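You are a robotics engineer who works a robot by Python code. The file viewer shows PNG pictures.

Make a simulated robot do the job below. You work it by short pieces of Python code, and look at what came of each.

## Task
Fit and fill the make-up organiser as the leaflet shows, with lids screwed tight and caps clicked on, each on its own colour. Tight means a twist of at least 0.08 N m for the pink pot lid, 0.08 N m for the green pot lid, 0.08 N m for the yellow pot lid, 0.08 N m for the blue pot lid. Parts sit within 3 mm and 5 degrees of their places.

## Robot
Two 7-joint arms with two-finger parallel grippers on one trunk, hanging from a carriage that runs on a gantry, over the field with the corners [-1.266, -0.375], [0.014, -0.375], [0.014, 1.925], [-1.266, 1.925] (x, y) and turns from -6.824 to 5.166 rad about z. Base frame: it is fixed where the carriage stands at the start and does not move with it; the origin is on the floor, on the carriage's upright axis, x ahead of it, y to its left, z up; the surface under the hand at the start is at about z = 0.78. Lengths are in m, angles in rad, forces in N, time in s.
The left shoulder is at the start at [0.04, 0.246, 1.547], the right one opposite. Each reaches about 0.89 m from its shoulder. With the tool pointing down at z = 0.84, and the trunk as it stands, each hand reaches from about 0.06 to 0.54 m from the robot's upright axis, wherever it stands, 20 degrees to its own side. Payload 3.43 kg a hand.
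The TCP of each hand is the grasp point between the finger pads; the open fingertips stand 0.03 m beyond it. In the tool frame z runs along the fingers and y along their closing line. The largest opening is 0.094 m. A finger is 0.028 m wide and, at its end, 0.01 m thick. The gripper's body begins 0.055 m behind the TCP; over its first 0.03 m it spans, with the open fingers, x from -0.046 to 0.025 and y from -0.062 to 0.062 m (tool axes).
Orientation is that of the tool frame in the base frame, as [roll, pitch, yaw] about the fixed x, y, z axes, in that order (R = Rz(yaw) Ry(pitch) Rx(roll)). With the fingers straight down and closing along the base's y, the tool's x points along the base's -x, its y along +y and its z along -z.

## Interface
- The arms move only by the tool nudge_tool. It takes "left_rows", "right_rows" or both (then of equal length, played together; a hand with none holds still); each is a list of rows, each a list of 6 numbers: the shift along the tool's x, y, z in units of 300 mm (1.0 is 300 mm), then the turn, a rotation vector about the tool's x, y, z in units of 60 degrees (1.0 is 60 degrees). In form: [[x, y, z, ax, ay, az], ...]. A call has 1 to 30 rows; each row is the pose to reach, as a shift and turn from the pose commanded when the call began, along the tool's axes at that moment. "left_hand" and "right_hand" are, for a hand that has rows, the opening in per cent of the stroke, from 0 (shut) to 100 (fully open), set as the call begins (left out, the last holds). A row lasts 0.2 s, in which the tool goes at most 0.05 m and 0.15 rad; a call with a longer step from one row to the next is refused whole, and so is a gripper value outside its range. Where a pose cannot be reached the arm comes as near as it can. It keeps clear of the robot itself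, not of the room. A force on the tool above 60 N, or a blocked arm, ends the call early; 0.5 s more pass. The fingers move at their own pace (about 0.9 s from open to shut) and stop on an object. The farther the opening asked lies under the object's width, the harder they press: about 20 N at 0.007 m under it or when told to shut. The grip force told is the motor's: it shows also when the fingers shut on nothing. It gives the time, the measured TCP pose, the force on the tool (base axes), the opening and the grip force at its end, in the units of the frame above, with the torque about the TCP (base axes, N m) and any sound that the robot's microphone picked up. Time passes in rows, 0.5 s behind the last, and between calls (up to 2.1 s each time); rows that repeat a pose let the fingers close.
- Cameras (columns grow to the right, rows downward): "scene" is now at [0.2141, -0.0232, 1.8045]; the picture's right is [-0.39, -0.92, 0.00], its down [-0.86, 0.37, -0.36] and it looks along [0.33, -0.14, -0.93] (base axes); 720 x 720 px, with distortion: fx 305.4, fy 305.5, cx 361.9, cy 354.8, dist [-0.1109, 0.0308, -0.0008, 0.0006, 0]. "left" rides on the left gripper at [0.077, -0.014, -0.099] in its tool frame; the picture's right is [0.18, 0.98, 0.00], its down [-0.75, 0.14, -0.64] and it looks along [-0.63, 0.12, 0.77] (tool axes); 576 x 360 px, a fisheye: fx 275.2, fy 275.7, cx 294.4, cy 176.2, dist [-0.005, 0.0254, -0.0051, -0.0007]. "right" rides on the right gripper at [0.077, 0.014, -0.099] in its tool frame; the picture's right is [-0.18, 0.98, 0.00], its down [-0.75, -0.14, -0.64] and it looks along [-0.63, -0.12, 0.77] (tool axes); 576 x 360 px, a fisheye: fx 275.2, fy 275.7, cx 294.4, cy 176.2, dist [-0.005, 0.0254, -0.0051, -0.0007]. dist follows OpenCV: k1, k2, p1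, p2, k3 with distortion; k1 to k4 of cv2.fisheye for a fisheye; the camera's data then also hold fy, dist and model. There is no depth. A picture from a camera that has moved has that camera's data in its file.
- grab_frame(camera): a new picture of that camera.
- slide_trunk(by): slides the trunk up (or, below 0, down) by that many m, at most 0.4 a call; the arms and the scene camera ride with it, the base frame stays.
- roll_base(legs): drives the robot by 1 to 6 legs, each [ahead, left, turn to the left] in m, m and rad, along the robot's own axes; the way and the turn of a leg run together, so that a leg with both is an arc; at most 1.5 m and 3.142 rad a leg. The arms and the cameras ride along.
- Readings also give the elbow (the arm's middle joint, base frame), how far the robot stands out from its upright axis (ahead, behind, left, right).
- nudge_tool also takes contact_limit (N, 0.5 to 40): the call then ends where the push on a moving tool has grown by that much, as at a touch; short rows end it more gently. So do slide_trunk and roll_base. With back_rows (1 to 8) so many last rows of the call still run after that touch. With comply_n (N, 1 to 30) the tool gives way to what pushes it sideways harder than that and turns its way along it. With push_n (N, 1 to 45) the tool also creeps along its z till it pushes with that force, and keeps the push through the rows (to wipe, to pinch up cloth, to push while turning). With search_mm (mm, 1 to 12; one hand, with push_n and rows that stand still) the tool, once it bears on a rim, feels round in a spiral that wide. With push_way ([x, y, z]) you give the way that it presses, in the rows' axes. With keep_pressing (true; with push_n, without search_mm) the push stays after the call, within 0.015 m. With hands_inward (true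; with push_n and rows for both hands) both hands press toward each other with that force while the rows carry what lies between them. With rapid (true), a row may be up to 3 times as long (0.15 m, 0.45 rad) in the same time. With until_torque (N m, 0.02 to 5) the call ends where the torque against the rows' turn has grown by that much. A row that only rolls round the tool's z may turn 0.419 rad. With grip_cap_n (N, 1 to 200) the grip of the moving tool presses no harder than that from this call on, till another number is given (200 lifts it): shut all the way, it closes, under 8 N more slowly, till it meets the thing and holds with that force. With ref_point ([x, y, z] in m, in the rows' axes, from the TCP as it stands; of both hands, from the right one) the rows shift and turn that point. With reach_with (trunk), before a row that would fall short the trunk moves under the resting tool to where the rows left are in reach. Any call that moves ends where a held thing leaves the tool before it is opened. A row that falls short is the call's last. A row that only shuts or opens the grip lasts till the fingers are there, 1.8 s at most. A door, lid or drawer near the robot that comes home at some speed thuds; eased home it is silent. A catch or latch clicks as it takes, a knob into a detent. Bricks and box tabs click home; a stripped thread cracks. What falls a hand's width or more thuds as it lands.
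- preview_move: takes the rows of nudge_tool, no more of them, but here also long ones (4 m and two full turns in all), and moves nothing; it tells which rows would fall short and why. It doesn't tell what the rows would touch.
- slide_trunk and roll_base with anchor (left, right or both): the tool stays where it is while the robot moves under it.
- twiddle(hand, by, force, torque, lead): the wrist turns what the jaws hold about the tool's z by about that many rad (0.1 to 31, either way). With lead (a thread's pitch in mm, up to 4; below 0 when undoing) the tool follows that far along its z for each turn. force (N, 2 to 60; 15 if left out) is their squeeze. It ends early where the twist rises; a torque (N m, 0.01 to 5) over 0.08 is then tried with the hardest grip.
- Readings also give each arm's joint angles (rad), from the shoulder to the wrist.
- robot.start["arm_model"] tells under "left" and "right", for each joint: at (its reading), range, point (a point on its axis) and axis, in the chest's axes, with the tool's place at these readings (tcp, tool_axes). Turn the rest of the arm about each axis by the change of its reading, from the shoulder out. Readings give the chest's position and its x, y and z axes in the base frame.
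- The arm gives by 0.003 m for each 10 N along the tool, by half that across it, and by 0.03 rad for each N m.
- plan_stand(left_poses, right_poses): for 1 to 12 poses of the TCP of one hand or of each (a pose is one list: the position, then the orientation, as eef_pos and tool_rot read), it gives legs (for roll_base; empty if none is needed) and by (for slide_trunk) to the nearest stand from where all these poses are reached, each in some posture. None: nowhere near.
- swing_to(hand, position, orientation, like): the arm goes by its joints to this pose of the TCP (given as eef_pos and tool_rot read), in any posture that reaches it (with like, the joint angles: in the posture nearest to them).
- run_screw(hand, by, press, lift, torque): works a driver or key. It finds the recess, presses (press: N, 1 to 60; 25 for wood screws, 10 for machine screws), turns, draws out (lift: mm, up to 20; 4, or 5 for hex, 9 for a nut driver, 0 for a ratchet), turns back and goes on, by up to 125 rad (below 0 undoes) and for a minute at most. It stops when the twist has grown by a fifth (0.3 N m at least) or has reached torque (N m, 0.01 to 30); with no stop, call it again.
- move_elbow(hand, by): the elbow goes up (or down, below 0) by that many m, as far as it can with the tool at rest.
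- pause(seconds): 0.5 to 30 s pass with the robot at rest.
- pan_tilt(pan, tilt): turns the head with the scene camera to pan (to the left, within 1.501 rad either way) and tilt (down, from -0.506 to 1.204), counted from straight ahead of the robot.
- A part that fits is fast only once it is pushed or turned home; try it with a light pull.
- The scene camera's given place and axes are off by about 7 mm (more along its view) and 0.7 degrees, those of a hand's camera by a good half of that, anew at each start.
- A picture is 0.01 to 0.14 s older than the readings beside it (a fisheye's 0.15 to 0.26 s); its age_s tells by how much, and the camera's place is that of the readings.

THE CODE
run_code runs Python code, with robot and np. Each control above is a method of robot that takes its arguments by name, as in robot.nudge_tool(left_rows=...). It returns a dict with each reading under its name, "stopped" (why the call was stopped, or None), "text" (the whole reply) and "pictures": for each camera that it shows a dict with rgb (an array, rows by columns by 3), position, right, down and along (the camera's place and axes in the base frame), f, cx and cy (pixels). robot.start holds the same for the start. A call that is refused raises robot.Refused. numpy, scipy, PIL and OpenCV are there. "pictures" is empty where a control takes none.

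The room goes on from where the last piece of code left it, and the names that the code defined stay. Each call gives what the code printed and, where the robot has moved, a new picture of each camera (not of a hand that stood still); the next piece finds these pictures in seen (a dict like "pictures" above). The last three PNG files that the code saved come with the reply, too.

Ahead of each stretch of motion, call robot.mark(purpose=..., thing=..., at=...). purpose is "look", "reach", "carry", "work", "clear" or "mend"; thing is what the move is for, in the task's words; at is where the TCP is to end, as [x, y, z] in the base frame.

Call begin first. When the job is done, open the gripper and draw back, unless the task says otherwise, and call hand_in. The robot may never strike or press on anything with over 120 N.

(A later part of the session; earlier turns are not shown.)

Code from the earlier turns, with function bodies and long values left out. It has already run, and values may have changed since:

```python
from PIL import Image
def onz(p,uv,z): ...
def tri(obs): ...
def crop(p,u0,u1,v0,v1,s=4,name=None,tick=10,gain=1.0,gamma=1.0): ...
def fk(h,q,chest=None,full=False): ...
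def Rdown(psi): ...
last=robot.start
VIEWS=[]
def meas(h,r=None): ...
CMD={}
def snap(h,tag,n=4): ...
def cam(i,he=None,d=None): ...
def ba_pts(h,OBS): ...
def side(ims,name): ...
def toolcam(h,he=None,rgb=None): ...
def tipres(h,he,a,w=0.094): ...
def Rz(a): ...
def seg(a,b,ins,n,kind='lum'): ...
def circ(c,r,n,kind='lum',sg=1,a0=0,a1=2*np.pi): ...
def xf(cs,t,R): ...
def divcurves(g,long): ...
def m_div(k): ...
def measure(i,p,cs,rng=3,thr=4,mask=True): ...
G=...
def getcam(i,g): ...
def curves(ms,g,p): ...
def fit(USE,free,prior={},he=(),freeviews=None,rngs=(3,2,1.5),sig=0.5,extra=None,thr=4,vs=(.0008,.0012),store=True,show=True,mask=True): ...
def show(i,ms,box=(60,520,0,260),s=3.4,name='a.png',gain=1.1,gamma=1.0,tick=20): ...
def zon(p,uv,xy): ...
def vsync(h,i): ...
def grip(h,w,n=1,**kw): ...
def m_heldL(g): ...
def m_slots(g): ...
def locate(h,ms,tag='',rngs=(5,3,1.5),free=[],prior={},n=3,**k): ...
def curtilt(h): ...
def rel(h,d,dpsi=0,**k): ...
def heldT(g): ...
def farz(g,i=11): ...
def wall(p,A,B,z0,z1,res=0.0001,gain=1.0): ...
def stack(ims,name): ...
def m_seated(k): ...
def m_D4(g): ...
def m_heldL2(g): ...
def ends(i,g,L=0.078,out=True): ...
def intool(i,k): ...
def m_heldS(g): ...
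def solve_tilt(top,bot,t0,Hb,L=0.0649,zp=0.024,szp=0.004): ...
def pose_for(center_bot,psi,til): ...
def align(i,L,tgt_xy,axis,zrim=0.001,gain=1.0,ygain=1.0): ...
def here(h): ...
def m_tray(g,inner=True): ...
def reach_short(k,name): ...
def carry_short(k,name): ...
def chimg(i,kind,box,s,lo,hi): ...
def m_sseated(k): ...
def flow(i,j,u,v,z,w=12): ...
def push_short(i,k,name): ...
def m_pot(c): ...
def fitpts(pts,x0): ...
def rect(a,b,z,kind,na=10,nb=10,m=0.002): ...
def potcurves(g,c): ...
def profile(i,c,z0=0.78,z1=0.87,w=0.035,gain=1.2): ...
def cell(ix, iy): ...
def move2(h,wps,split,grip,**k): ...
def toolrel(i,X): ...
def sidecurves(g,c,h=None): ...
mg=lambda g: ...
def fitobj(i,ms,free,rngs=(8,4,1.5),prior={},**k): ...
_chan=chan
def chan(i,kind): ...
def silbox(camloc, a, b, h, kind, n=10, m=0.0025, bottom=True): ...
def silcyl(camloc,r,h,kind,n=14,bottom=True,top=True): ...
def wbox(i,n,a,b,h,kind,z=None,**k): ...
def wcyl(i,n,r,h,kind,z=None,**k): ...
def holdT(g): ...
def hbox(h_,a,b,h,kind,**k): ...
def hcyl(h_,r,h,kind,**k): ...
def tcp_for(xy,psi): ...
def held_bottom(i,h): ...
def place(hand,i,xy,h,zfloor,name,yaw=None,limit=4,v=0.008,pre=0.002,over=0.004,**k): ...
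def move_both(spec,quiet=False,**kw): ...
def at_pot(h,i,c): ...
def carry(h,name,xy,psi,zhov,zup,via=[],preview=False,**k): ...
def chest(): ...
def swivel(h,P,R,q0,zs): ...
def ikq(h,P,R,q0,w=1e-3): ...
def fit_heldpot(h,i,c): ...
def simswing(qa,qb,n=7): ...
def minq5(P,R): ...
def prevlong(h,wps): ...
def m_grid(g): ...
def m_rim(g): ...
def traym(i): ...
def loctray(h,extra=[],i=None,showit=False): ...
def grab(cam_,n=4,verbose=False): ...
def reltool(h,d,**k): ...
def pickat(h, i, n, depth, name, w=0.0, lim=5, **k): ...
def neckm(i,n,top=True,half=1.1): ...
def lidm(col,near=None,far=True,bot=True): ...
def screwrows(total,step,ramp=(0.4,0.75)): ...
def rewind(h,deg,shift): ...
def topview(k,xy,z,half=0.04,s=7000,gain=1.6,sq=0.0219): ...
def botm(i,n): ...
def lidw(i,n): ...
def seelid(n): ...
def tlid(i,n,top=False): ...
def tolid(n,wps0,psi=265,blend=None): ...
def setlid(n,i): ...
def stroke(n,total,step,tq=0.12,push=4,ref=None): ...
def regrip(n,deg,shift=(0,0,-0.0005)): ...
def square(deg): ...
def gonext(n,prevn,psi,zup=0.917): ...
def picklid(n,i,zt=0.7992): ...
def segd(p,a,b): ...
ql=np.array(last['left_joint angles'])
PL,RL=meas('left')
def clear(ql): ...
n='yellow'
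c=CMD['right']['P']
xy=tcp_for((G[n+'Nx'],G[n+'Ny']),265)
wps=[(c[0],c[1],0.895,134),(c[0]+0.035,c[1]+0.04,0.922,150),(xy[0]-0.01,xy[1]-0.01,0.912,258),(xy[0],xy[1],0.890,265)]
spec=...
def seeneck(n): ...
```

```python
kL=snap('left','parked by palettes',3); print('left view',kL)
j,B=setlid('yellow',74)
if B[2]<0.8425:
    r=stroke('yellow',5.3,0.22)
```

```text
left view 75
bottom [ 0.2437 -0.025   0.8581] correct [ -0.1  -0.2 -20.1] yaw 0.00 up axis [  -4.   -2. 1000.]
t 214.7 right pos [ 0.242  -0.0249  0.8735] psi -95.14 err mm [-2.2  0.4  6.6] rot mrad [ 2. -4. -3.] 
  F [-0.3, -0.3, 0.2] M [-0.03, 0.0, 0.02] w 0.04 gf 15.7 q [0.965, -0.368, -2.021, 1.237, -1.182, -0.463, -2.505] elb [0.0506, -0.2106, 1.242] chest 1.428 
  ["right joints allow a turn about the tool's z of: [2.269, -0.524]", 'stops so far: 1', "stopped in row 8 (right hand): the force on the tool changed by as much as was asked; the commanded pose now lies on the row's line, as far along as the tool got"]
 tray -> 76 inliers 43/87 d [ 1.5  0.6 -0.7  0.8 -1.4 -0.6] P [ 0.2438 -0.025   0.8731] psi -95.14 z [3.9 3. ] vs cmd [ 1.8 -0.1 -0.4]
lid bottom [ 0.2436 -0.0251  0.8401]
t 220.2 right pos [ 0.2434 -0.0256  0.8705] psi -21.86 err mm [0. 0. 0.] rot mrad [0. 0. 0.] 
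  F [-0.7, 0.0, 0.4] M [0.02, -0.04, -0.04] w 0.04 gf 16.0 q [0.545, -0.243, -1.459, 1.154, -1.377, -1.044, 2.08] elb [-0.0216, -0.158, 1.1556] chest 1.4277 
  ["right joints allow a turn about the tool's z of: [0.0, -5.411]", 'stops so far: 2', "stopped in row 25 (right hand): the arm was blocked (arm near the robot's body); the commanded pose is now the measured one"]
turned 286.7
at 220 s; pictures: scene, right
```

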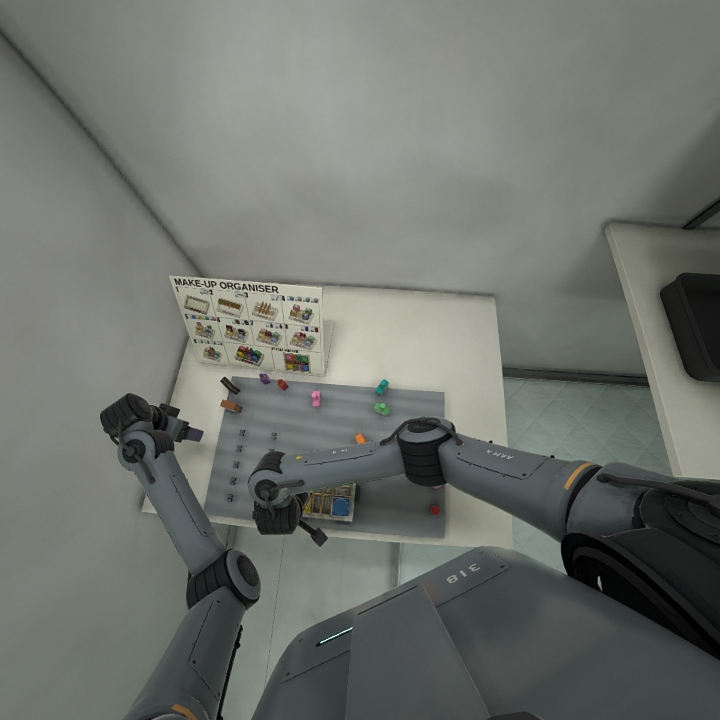

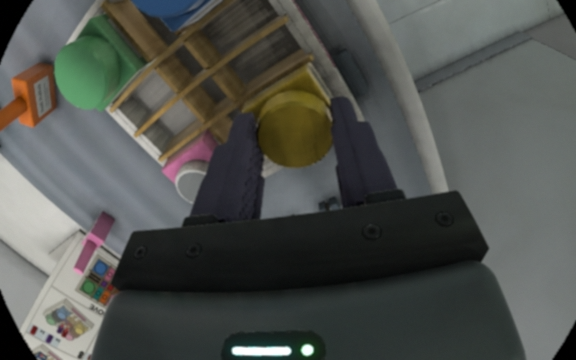

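```python
print(robot.preview_move(right_rows=rewind('right',225,(0,0,0.0003)))['text'])
r=regrip('yellow',225,(0,0,0.0003))
if not r['stopped']:
    r=stroke('yellow',3.5,0.125,tq=0.15,push=3)
    i=loctray('right')
    topview(i,cell(2,1),0.8345).save('a.png')
```

```text
every row is in reach
t 223.6 right pos [ 0.2444 -0.0238  0.8715] psi -156.39 err mm [0. 0. 0.] rot mrad [0. 0. 0.] 
  F [0.8, 0.8, -0.1] M [-0.03, -0.05, 0.02] w 0.0528 gf 0.2 q [0.937, -0.363, -1.988, 1.216, -1.204, -0.49, -1.461] elb [0.0447, -0.207, 1.2358] chest 1.4273 
  ["right joints allow a turn about the tool's z of: [2.094, -1.571]", 'stops so far: 2']
t 224.7 right pos [ 0.2443 -0.0242  0.8715] psi -156.97 err mm [-0.1 -0.4  0. ] rot mrad [  0.  -1. -10.] 
  F [-0.4, 0.4, 0.8] M [0.01, 0.0, 0.01] w 0.0403 gf 15.9 q [0.937, -0.361, -1.986, 1.218, -1.206, -0.49, -1.454] elb [0.0447, -0.207, 1.2358] chest 1.4273 
  ["right joints allow a turn about the tool's z of: [2.094, -1.571]", 'stops so far: 2']
t 230.6 right pos [ 0.243  -0.0261  0.8699] psi 33.90 err mm [0. 0. 0.] rot mrad [0. 0. 0.] 
  F [0.9, 0.3, 0.4] M [0.0, 0.0, 0.04] w 0.0399 gf 15.3 q [0.562, -0.244, -1.489, 1.155, -1.363, -1.019, 1.122] elb [-0.0191, -0.1621, 1.1589] chest 1.4275 
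  ["right joints allow a turn about the tool's z of: [0.0, -4.538]", 'stops so far: 2', 'stopped in row 26 (right hand): the torque grew by the amount asked; the commanded pose is now the measured one']
turned 169.7
 tray -> 77 inliers 76/102 d [ 0.5  0.1  0.2  1.   2.2 -5.5] P [ 0.2444 -0.0248  0.8703] psi 33.59 z [0.7 1. ] vs cmd [1.4 1.3 0.4]
at 231 s; pictures: scene, right, a.png
```

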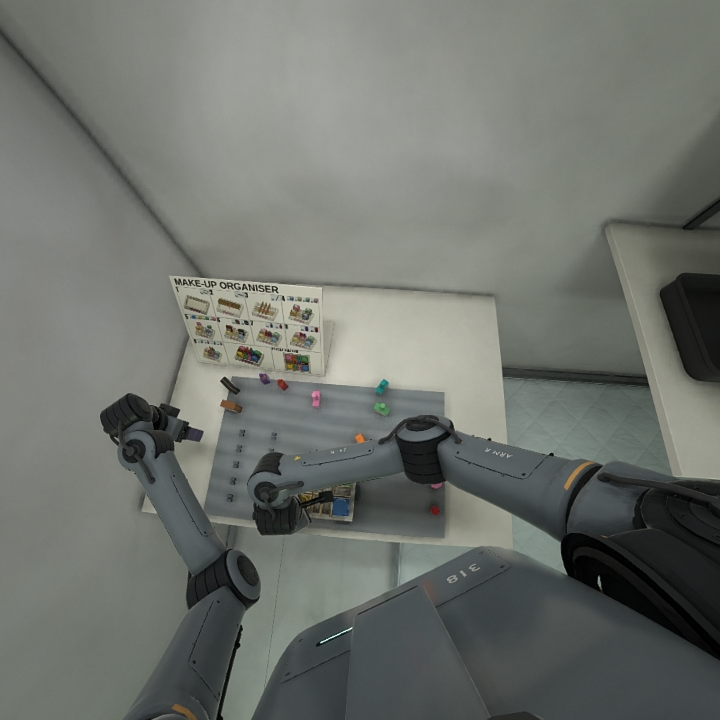

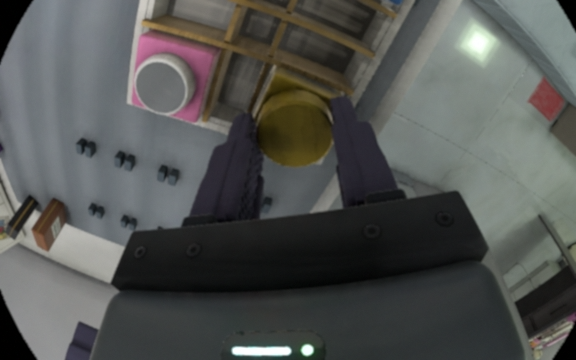

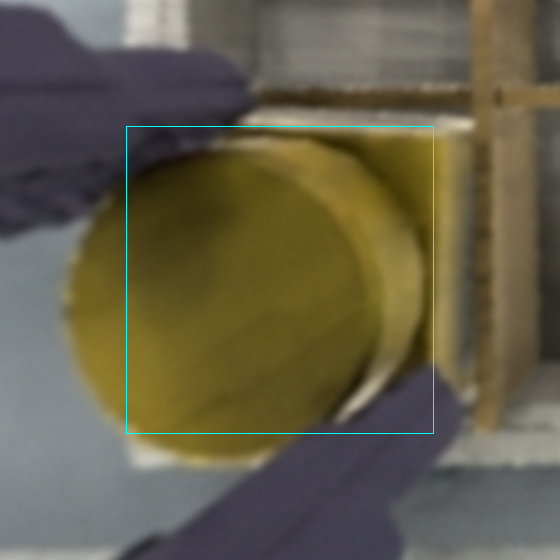

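```python
square(2.2)
j=loctray('right'); topview(j,cell(2,1),0.8345).save('b.png')
i=gonext('pink','yellow',140)
```

```text
t 231.1 right pos [ 0.2429 -0.0262  0.8699] psi 35.79 err mm [0. 0. 0.] rot mrad [0. 0. 0.] 
  F [0.1, 0.0, -0.7] M [0.0, 0.03, -0.02] w 0.0399 gf 14.9 q [0.569, -0.246, -1.496, 1.154, -1.365, -1.011, 1.096] elb [-0.0137, -0.1627, 1.1584] chest 1.4275 
  ["right joints allow a turn about the tool's z of: [0.0, -4.538]", 'stops so far: 2']
 tray -> 78 inliers 33/71 d [-0.6  0.3  1.2  0.4  0.7 -3.1] P [ 0.2426 -0.0243  0.8709] psi 35.66 z [1.3 0.4] vs cmd [-0.3  1.9  1. ]
17 every row is in reach
t 231.8 right pos [ 0.243  -0.0263  0.8699] psi 35.84 err mm [ 0.1 -0.1  0. ] rot mrad [-3.  0.  1.] 
  F [0.1, -0.5, -0.3] M [-0.05, 0.01, -0.02] w 0.056 gf 0.2 q [0.569, -0.248, -1.496, 1.152, -1.365, -1.011, 1.094] elb [-0.0137, -0.1627, 1.1584] chest 1.4275 
  ["right joints allow a turn about the tool's z of: [0.0, -4.538]", 'stops so far: 2']
t 235.5 right pos [-0.1107 -0.1125  0.8476] psi 140.01 err mm [ 1.4 -1.1 -0.4] rot mrad [3. 1. 0.] 
  F [0.7, 0.8, -0.6] M [-0.05, 0.0, -0.02] w 0.056 gf 0.1 q [0.846, 0.759, -2.173, 2.08, -0.656, -0.942, -0.953] elb [-0.3024, -0.3233, 1.2416] chest 1.4274 
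  ["right joints allow a turn about the tool's z of: [6.283, -2.269]", 'stops so far: 2']
79
pinkLx -107.77(0.14) pinkLy -108.74(0.18) pinkLz 802.76(0.42)
 view 79 n 44 mad 0.21 d
at 236 s; pictures: scene, right, b.png, a.png
```

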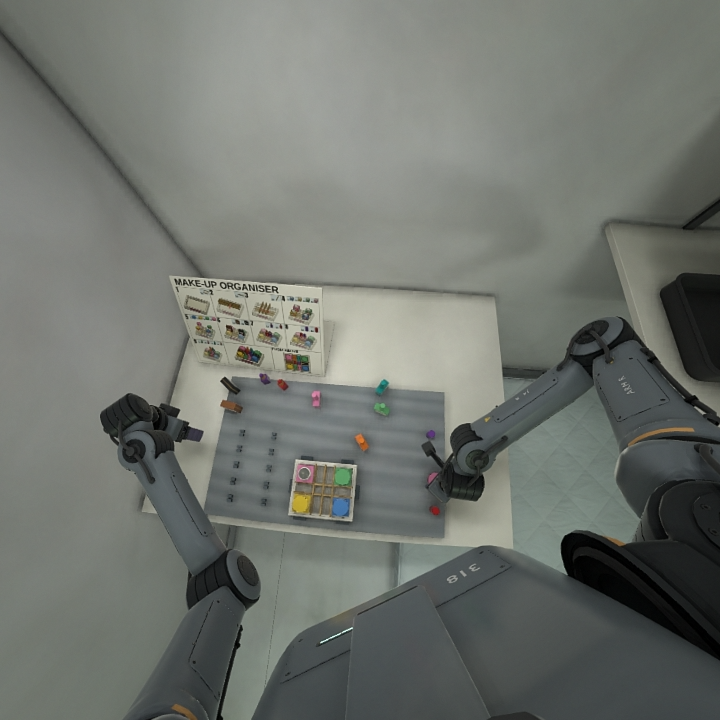

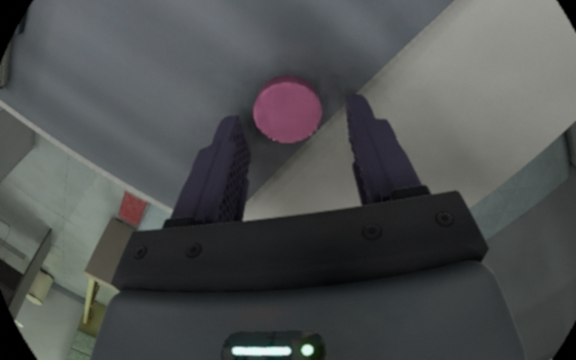

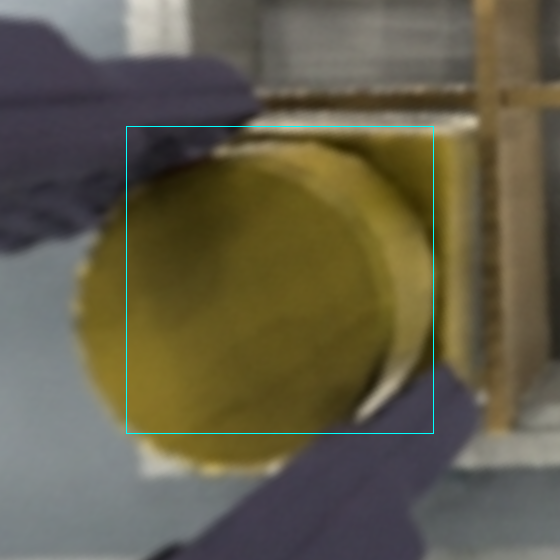

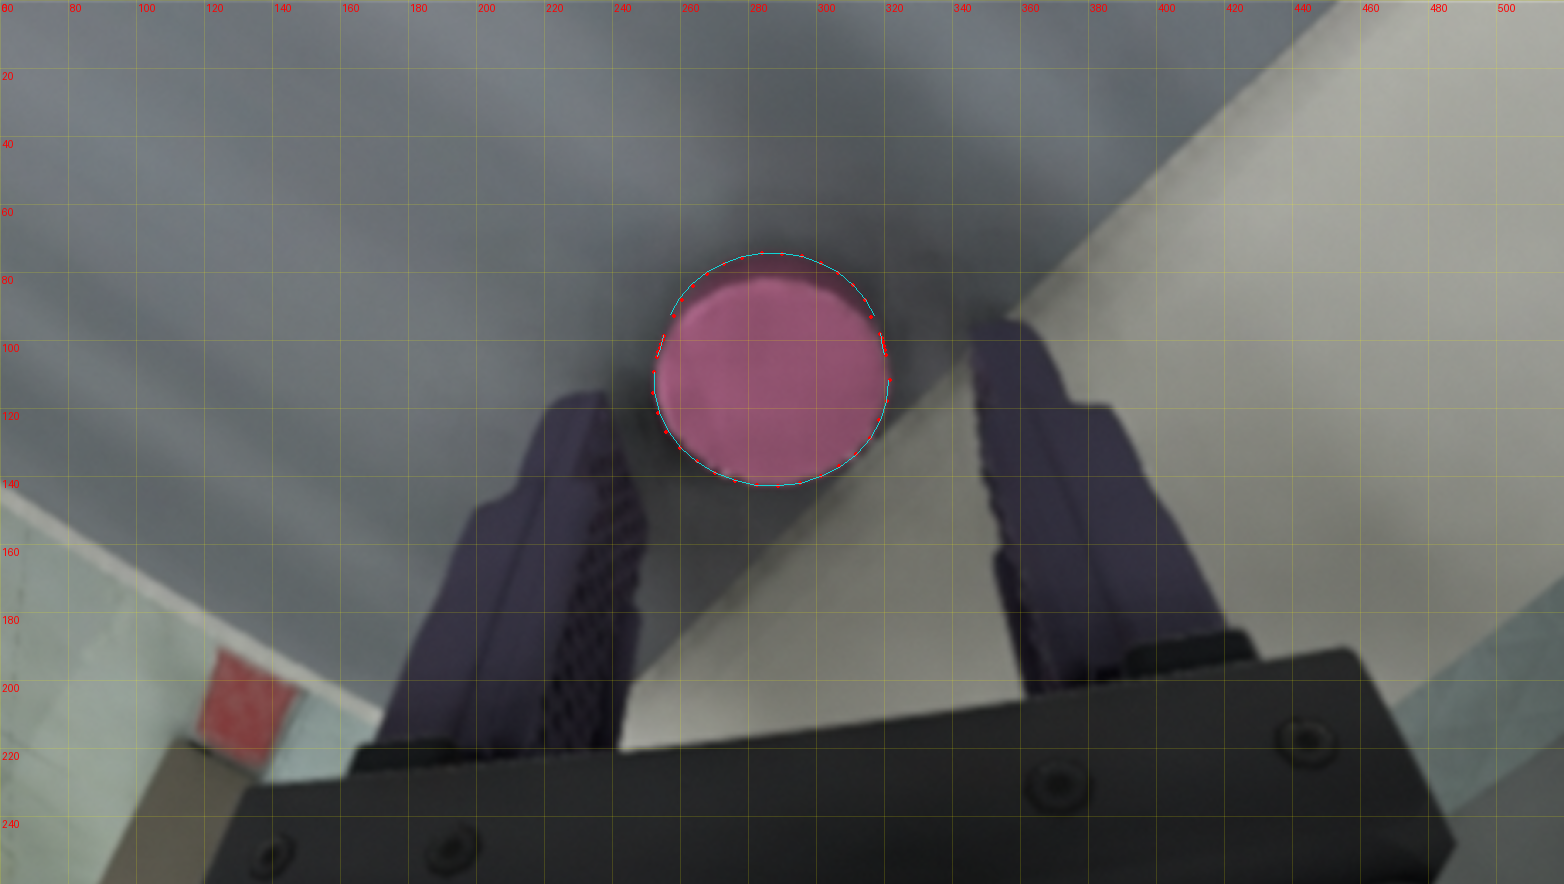

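```python
i=picklid('pink',79,0.8012)
if i is not None and abs(last['right_grip_width']-0.0402)<0.001:
    Image.open('a.png').save('b.png')
    c=CMD['right']['P']
    i=tolid('pink',[(c[0],c[1],0.875,145),(c[0]+0.05,c[1],0.915,160)])
```

```text
pinkLx -108.34(0.09) pinkLy -108.28(0.11)
 view 79 n 44 mad 0.35 d 
correct [  3.3   3.5 -24.3]
t 237.0 right pos [-0.1078 -0.1079  0.8234] psi 140.01 err mm [ 1.1 -0.  -0.3] rot mrad [ 3. -2.  0.] 
  F [-0.1, -0.5, 0.6] M [0.02, 0.01, 0.01] w 0.056 gf 0.0 q [0.815, 0.719, -2.19, 2.0, -0.574, -0.923, -1.007] elb [-0.2925, -0.3204, 1.2305] chest 1.4274 
  ["right joints allow a turn about the tool's z of: [6.283, -2.269]", 'stops so far: 2']
t 238.0 right pos [-0.108  -0.1082  0.8228] psi 140.01 err mm [ 0.9 -0.3 -0.9] rot mrad [ 3. -2.  0.] 
  F [0.3, 0.1, 0.0] M [0.0, 0.03, -0.02] w 0.0395 gf 15.7 q [0.815, 0.719, -2.19, 2.0, -0.576, -0.922, -1.007] elb [-0.2925, -0.3204, 1.2305] chest 1.4274 
  ["right joints allow a turn about the tool's z of: [6.283, -2.269]", 'stops so far: 2']
80
hx -0.17(0.18) hy -0.17(0.12) hz 21.77(0.34)
 view 80 n 35 mad 0.12 d 
19 every row is in reach
t 242.1 right pos [ 0.2449 -0.0985  0.8897] psi -94.51 err mm [ 0.3  2.  -0.3] rot mrad [-2.  2.  8.] 
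  F [-0.4, -0.7, -0.1] M [0.0, 0.04, -0.03] w 0.0395 gf 16.1 q [1.168, -0.304, -2.093, 1.314, -1.096, -0.276, -2.501] elb [0.0464, -0.2541, 1.2887] chest 1.428 
  ["right joints allow a turn about the tool's z of: [5.934, -0.524]", 'stops so far: 2']
 tray -> 81 inliers 91/135 d [ 2.7  0.4  0.5 -0.6 -0.8 -2.2] P [ 0.2467 -0.0986  0.8908] psi -94.68 z [-0.8 -0.6] vs cmd [2.1 1.9 0.8]
pinkNx 244.52(0.26) pinkNy -99.42(0.12)
 view 81 n 12 mad 0.11 d 
hx 0.49(0.12) hy -0.07(0.24)
 view 81 n 21 mad 0.32 d
at 242 s; pictures: scene, right, b.png, a.png
```

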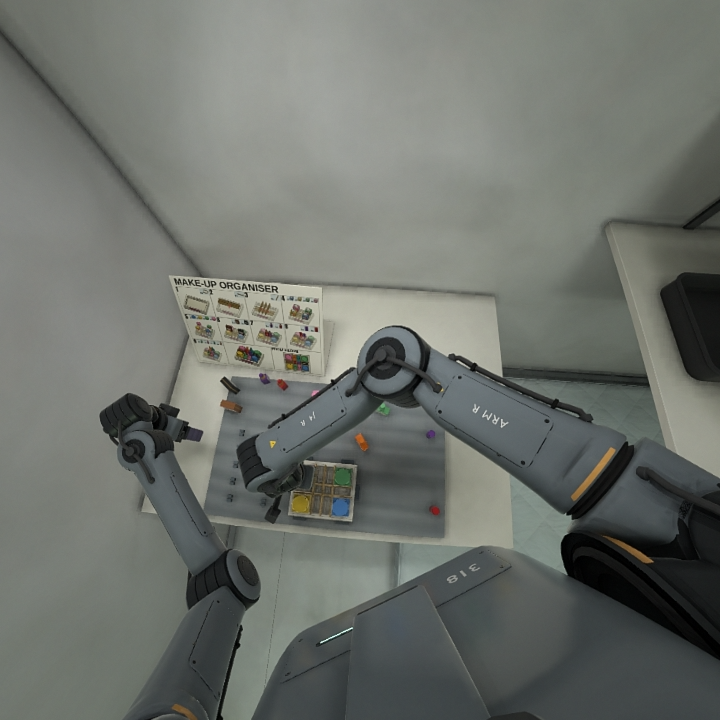

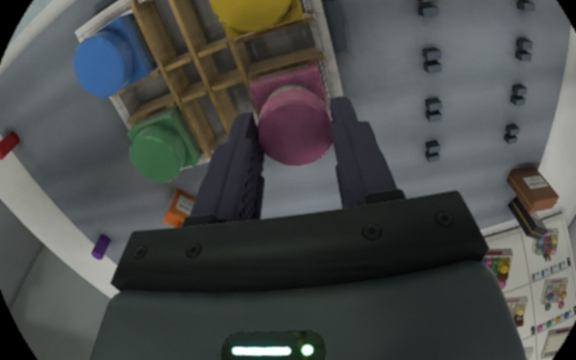

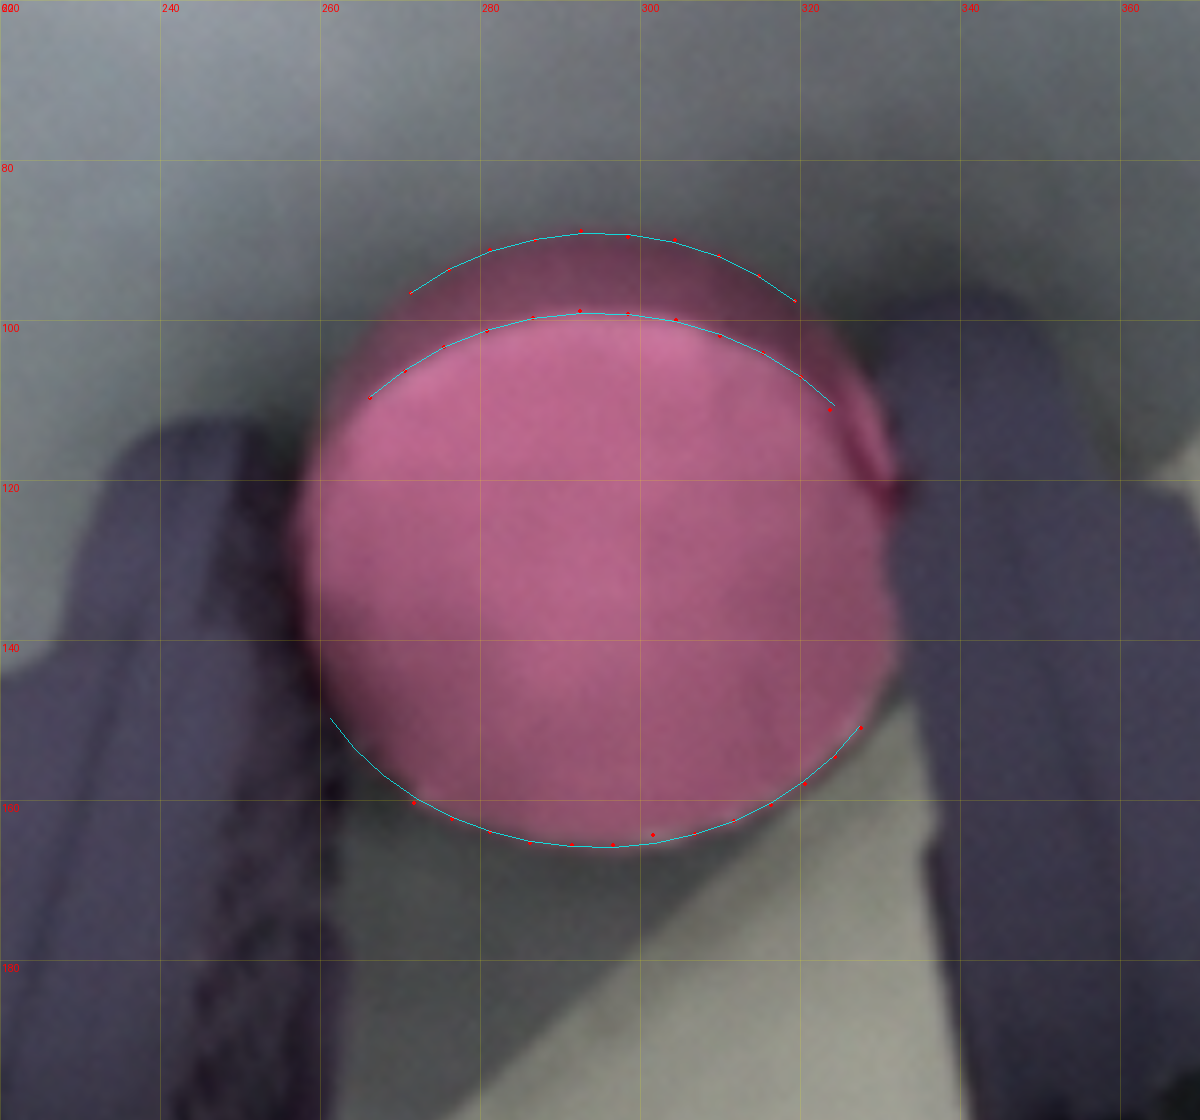

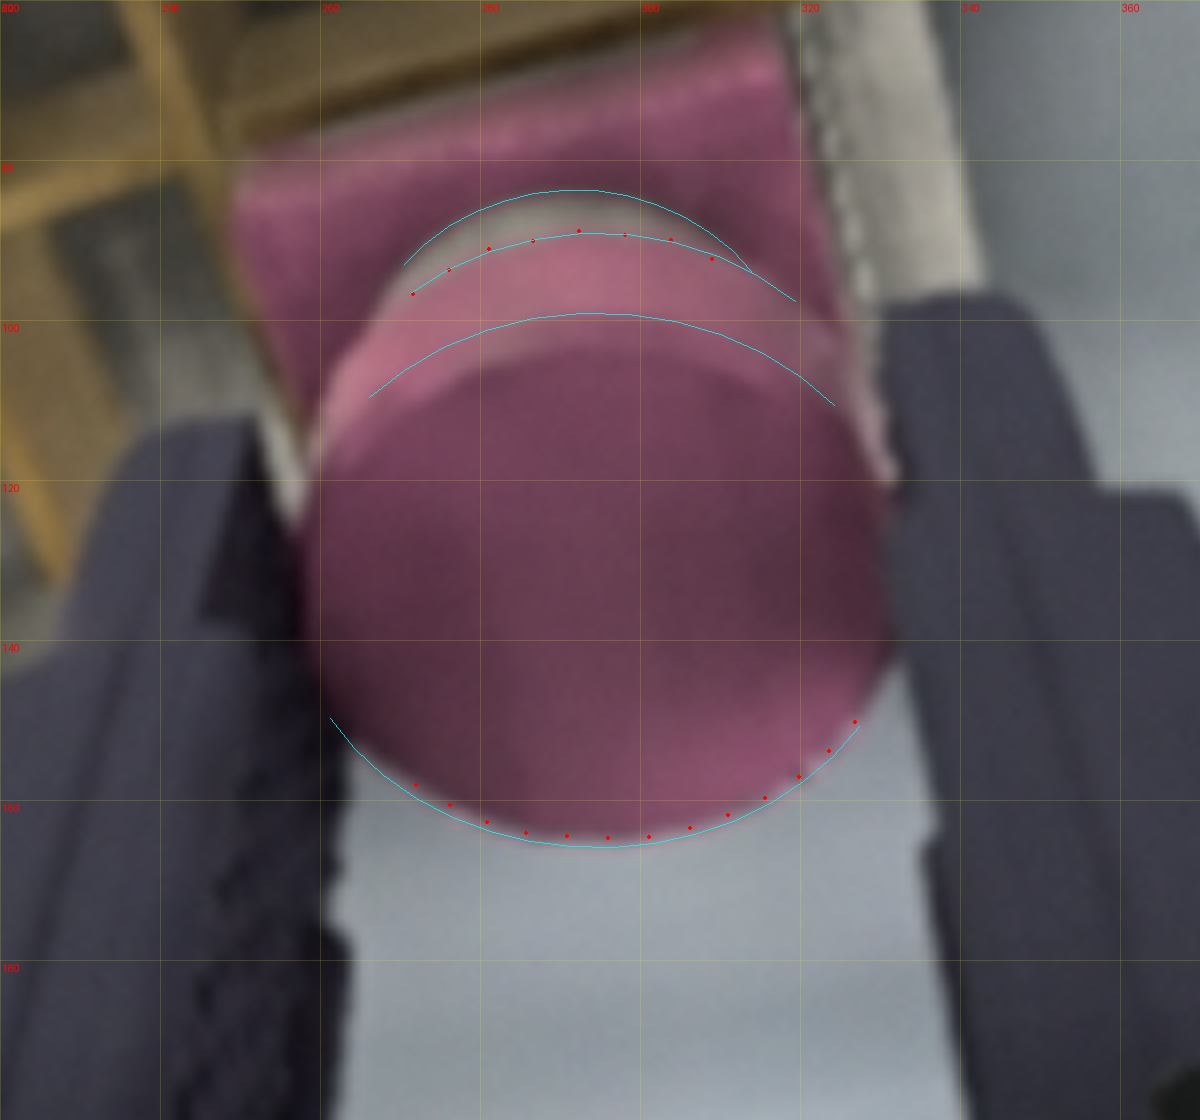

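```python
G['pinkNy']=-0.0998
j,B=setlid('pink',81)
if B[2]<0.8425:
    r=stroke('pink',4.85,0.22)
    if not r['stopped']:
        r=regrip('pink',215,(0,0,0.0012))
        if not r['stopped']:
            r=stroke('pink',3.6,0.13,tq=0.15,push=3)
    i=loctray('right')
    topview(i,cell(2,-1),0.8345).save('a.png')
```

```text
bottom [ 0.2465 -0.0988  0.8561] correct [ -2.   -1.  -18.1] yaw 0.00 up axis [   1.    1. 1000.]
t 244.0 right pos [ 0.2428 -0.1006  0.8754] psi -94.74 err mm [0.2 0.9 6.5] rot mrad [-1. -2.  4.] 
  F [-0.1, -0.7, 0.9] M [0.01, -0.02, 0.03] w 0.0395 gf 15.5 q [1.143, -0.305, -2.121, 1.279, -1.066, -0.276, -2.525] elb [0.0449, -0.2509, 1.2807] chest 1.4279 
  ["right joints allow a turn about the tool's z of: [4.538, -0.524]", 'stops so far: 2', "stopped in row 7 (right hand): the force on the tool changed by as much as was asked; the commanded pose now lies on the row's line, as far along as the tool got"]
 tray -> 82 inliers 75/131 d [ 1.5  0.6 -0.1  0.1 -1.1  0.2] P [ 0.2439 -0.1006  0.8755] psi -94.68 z [ 1.5 -0.4] vs cmd [1.1 0.  0.1]
lid bottom [ 0.2438 -0.1008  0.8408]
t 249.0 right pos [ 0.2437 -0.1005  0.873 ] psi -12.75 err mm [0. 0. 0.] rot mrad [0. 0. 0.] 
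  F [-0.4, -2.4, 4.2] M [0.02, -0.03, 0.0] w 0.0395 gf 15.8 q [0.393, -0.176, -1.051, 1.166, -1.36, -1.314, 1.524] elb [-0.0536, -0.1445, 1.1285] chest 1.4279 
  ["right joints allow a turn about the tool's z of: [0.0, -5.411]", 'stops so far: 2']
turned 278.0
t 253.1 right pos [ 0.2434 -0.1005  0.8725] psi -157.54 err mm [0. 0. 0.] rot mrad [0. 0. 0.] 
  F [0.3, 0.0, -0.7] M [0.04, 0.04, 0.04] w 0.0526 gf 0.1 q [1.012, -0.236, -1.946, 1.237, -1.166, -0.436, -1.571] elb [0.0233, -0.2486, 1.2451] chest 1.4278 
  ["right joints allow a turn about the tool's z of: [3.665, -1.745]", 'stops so far: 2']
t 254.1 right pos [ 0.2435 -0.1005  0.8726] psi -157.43 err mm [0.1 0.  0.1] rot mrad [ 0. -0.  2.] 
  F [0.6, -0.9, -0.5] M [0.0, -0.01, 0.03] w 0.0397 gf 16.0 q [1.012, -0.237, -1.946, 1.237, -1.166, -0.436, -1.573] elb [0.0233, -0.2486, 1.2451] chest 1.4278 
  ["right joints allow a turn about the tool's z of: [3.665, -1.745]", 'stops so far: 2']
t 259.9 right pos [ 0.2444 -0.0998  0.871 ] psi 27.71 err mm [0. 0. 0.] rot mrad [0. 0. 0.] 
  F [-0.2, 1.0, -0.3] M [0.0, 0.0, 0.0] w 0.0397 gf 15.8 q [0.541, -0.157, -1.262, 1.148, -1.379, -1.096, 1.005] elb [-0.0414, -0.1794, 1.1467] chest 1.4278 
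  ["right joints allow a turn about the tool's z of: [0.698, -4.712]", 'stops so far: 2', 'stopped in row 25 (right hand): the torque grew by the amount asked; the commanded pose is now the measured one']
turned 174.8
 tray -> 83 inliers 81/133 d [-0.  -1.2 -0.1 -1.3  0.2  1.5] P [ 0.2447 -0.1006  0.8707] psi 27.83 z [ 0.2 -1.1] vs cmd [ 0.3 -0.8 -0.3]
at 260 s; pictures: scene, right, a.png
```

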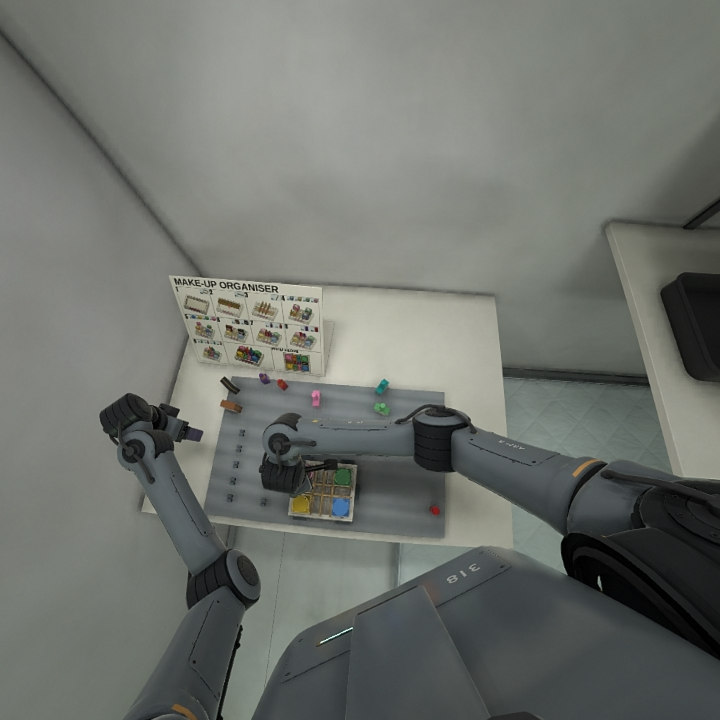

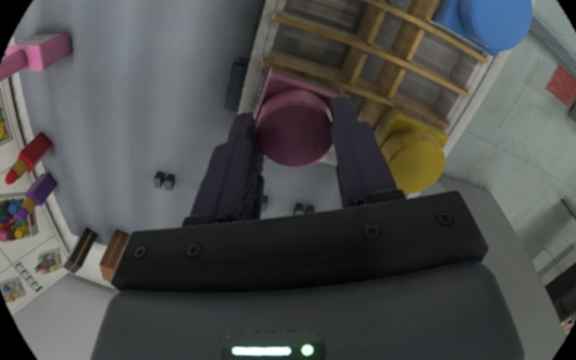

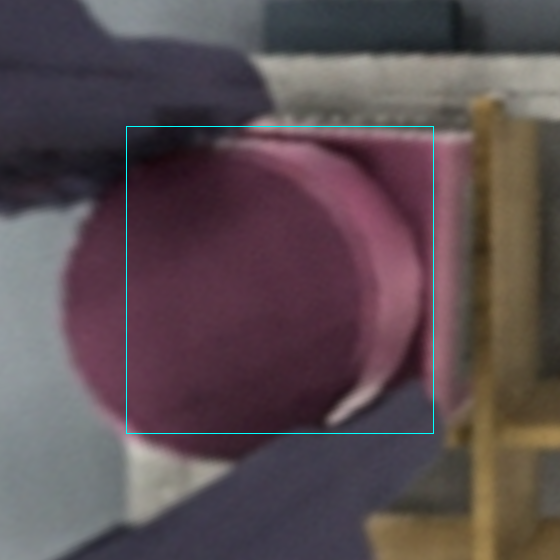

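```python
square(2.7)
j=loctray('right'); topview(j,cell(2,-1),0.8345).save('c.png')
Image.fromarray(cam(44)['rgb'].astype(np.uint8)).resize((1440,900),Image.LANCZOS).save('a.png')
side([crop(cam(75),190,310,130,250,s=5,gain=1.5),crop(cam(81),490,570,150,250,s=6,gain=1.5),crop(cam(77),0,80,180,270,s=6,gain=1.5)],'b.png')
```

```text
t 260.3 right pos [ 0.2444 -0.0996  0.871 ] psi 30.17 err mm [0. 0. 0.] rot mrad [0. 0. 0.] 
  F [-0.4, 0.7, 0.1] M [0.01, 0.0, 0.01] w 0.0397 gf 15.3 q [0.548, -0.157, -1.272, 1.148, -1.379, -1.084, 0.972] elb [-0.0417, -0.1842, 1.1503] chest 1.4278 
  ["right joints allow a turn about the tool's z of: [0.698, -4.712]", 'stops so far: 2']
 tray -> 84 inliers 39/86 d [ 1.4 -0.5  0.7 -0.3  0.9 -2.7] P [ 0.2461 -0.0996  0.8713] psi 30.03 z [-1.2 -0.4] vs cmd [1.7 0.  0.3]
at 260 s; pictures: scene, c.png, a.png, b.png
```

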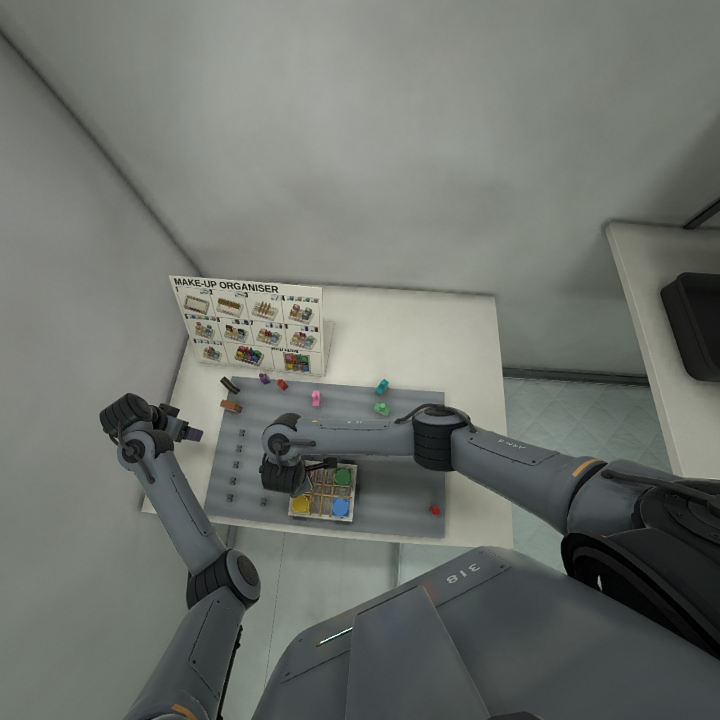

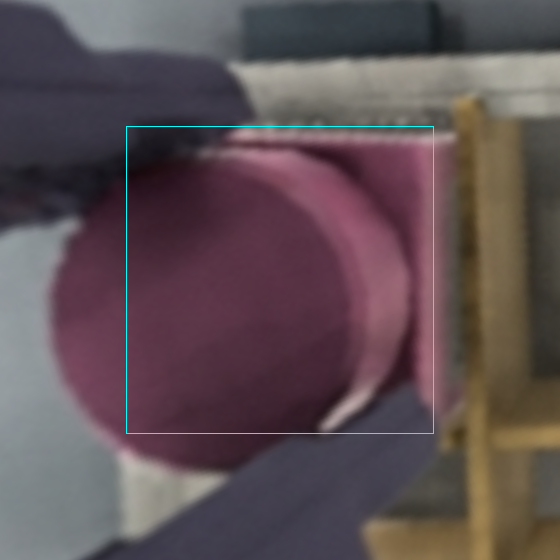

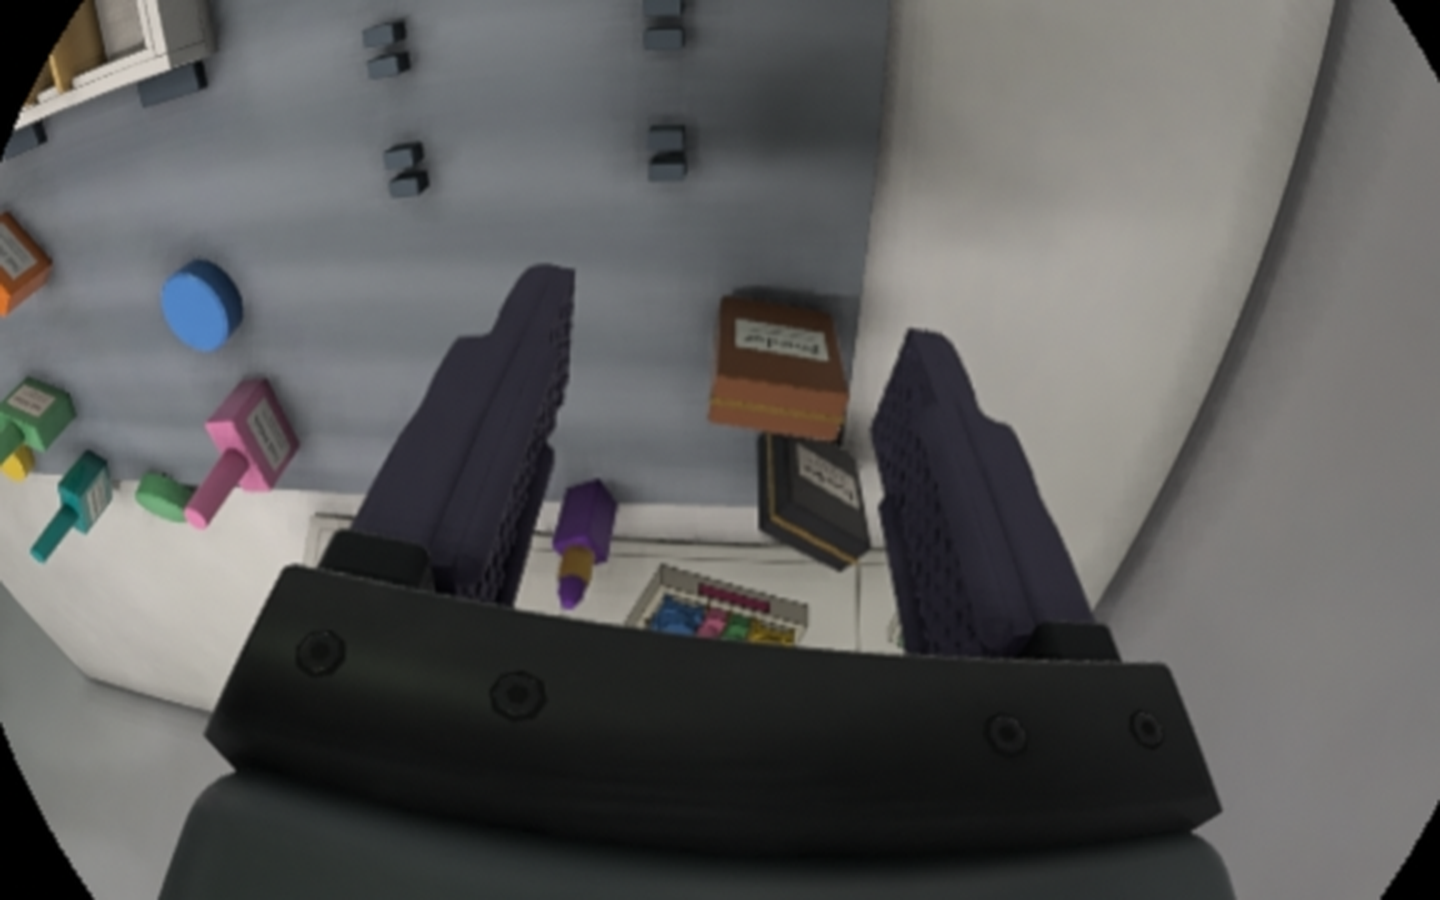

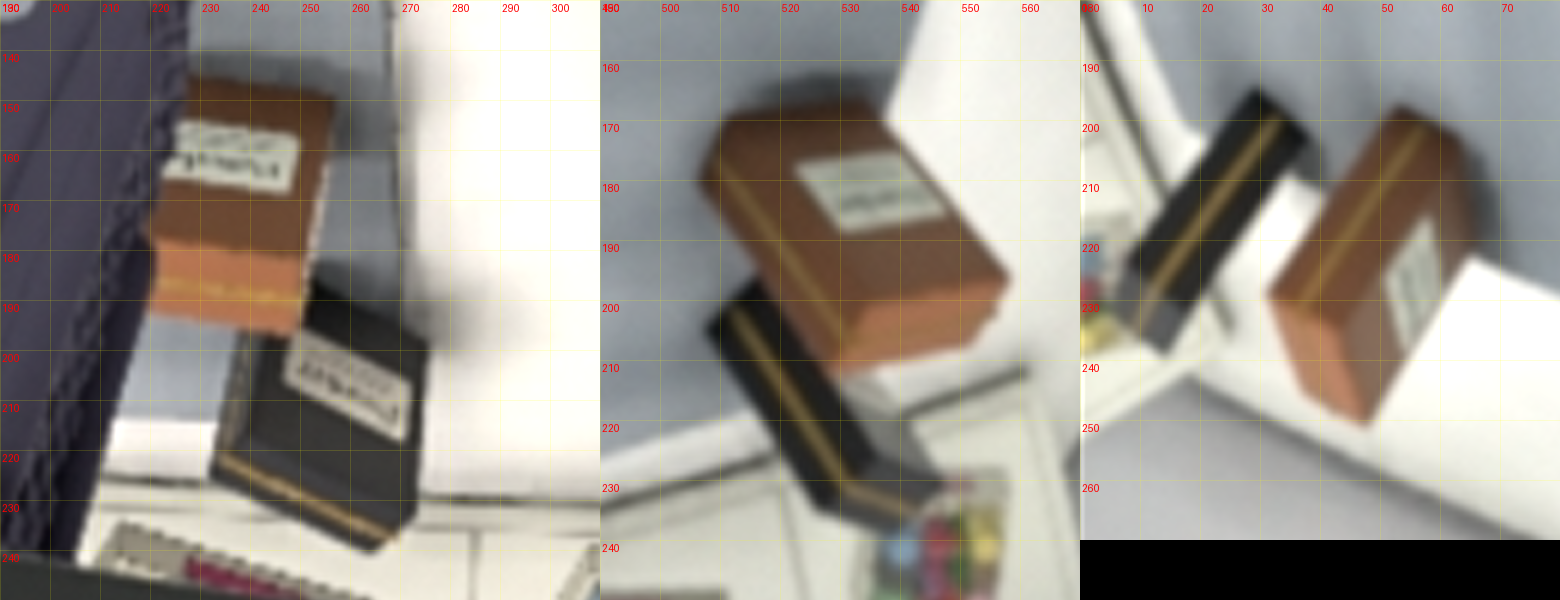

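```python
for k,pts,z in ((44,[(289,119),(331,125)],0.7875),(75,[(257,149),(276,199)],0.7875),(77,[(29,195),(38,203),(53,198),(63,204)],0.7875)):
    print(k,np.round(onz(cam(k),np.array(pts,float),z),4))
print(tri([(cam(44),np.array([284.,168])),(cam(77),np.array([31.,229])),(cam(81),np.array([529.,213]))]))
print(tri([(cam(44),np.array([337.,228])),(cam(75),np.array([265.,241]))]))
print(tri([(cam(44),np.array([304.,211])),(cam(75),np.array([232.,225])),(cam(77),np.array([7.,224]))]))
```

```text
44 [[ 0.4699 -0.2508  0.7875]
 [ 0.5104 -0.2563  0.7875]]
75 [[ 0.5106 -0.2587  0.7875]
 [ 0.5291 -0.3327  0.7875]]
77 [[ 0.4921 -0.3203  0.7875]
 [ 0.502  -0.3056  0.7875]
 [ 0.4731 -0.268   0.7875]
 [ 0.477  -0.2515  0.7875]]
(array([ 0.46748361, -0.26495205,  0.84416426]), [array([ 0.3, -0.8]), array([-0.4,  0.1]), array([-0.2,  0.1])])
(array([ 0.51940713, -0.33986176,  0.84606791]), [array([0.2, 0.9]), array([-0.2, -0.9])])
(array([ 0.48549214, -0.31554353,  0.84522085]), [array([0.2, 0.5]), array([-0.2, -0.5]), array([-0.1,  0. ])])
at 260 s; pictures: none, as the robot has not moved
```

```python
G.update(qa=0.0215,qb=0.0088,qh=0.057,qz=0.8448,brownQx=0.4895,brownQy=-0.2615,brownQa=np.radians(-9),blackQx=0.507,blackQy=-0.322,blackQa=np.radians(-38))
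_chan0=_chan
def palm(i,n): return [wbox(i,n+'Q','qa','qb','qh','n:brown' if n=='brown' else 'dark',z='qz')]
_chan_old=chan
def chan(i,kind):
    if kind=='dark':
        c=VIEWS[i].setdefault('ch',{})
        if kind not in c: c[kind]=-8*np.sqrt(np.asarray(VIEWS[i]['p']['rgb'],float).mean(2)+10)
        return c[kind]
    return _chan_old(i,kind)
U={k:palm(k,'brown')+palm(k,'black') for k in (44,75,77,81,83)}
fit(U,[n+'Q'+k for n in ('brown','black') for k in 'xya']+['qa','qb','qh','qz'],rngs=(5,3,1.5),thr=2,freeviews=[44,75],vs=(.0015,.0015))
side([show(44,U[44],box=(270,360,105,240),s=5,name=None,gain=1.5),show(75,U[75],box=(200,290,130,250),s=5,name=None,gain=1.5),show(77,U[77],box=(0,80,180,270),s=7,name=None,gain=1.5)],'a.png')
```

```text
brownQx 489.44(0.68) brownQy -258.75(0.52) brownQa -168.04(8.37) blackQx 507.15(0.74) blackQy -319.29(0.64) blackQa -620.41(7.89) qa 20.63(0.11) qb 8.97(0.09) qh 53.66(0.27) qz 844.16(0.37)
 view 44 n 105 mad 0.17 d [ 0.6  0.9 -1.5 -0.2  0.2  0.6]
 view 75 n 75 mad 0.18 d [ 0.1  1.5 -2.5  0.4 -0.4 -0.4]
 view 77 n 93 mad 0.18 d 
 view 81 n 23 mad 0.12 d 
 view 83 n 3 mad 0.39 d
at 260 s; pictures: a.png
```

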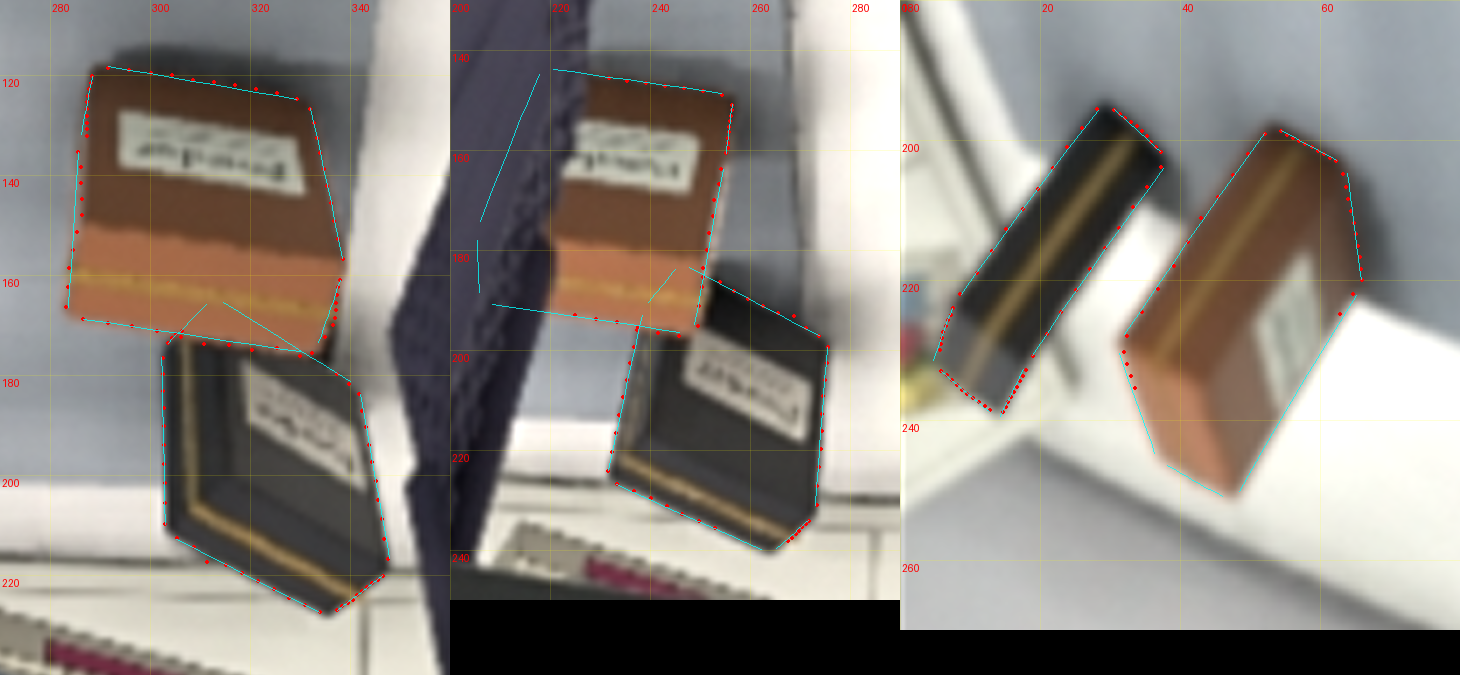

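```python
side([crop(cam(41),470,576,175,265,s=7,gain=1.4,tick=10),crop(cam(83),0,80,120,230,s=7,gain=1.4,tick=10)],'a.png')
side([crop(cam(65),0,50,75,140,s=7,gain=1.4,tick=10),crop(cam(66),0,70,135,235,s=7,gain=1.4,tick=10),crop(cam(44),210,260,185,250,s=7,gain=1.4,tick=10),crop(cam(68),470,545,205,270,s=6,gain=1.4,tick=10)],'b.png')
side([crop(cam(48),25,85,125,185,s=7,gain=1.4,tick=10),crop(cam(57),55,105,150,200,s=7,gain=1.4,tick=10),crop(cam(68),15,65,92,142,s=7,gain=1.4,tick=10),crop(cam(45),325,390,0,45,s=7,gain=1.4,tick=10)],'c.png')
```

```text
at 260 s; pictures: a.png, b.png, c.png
```

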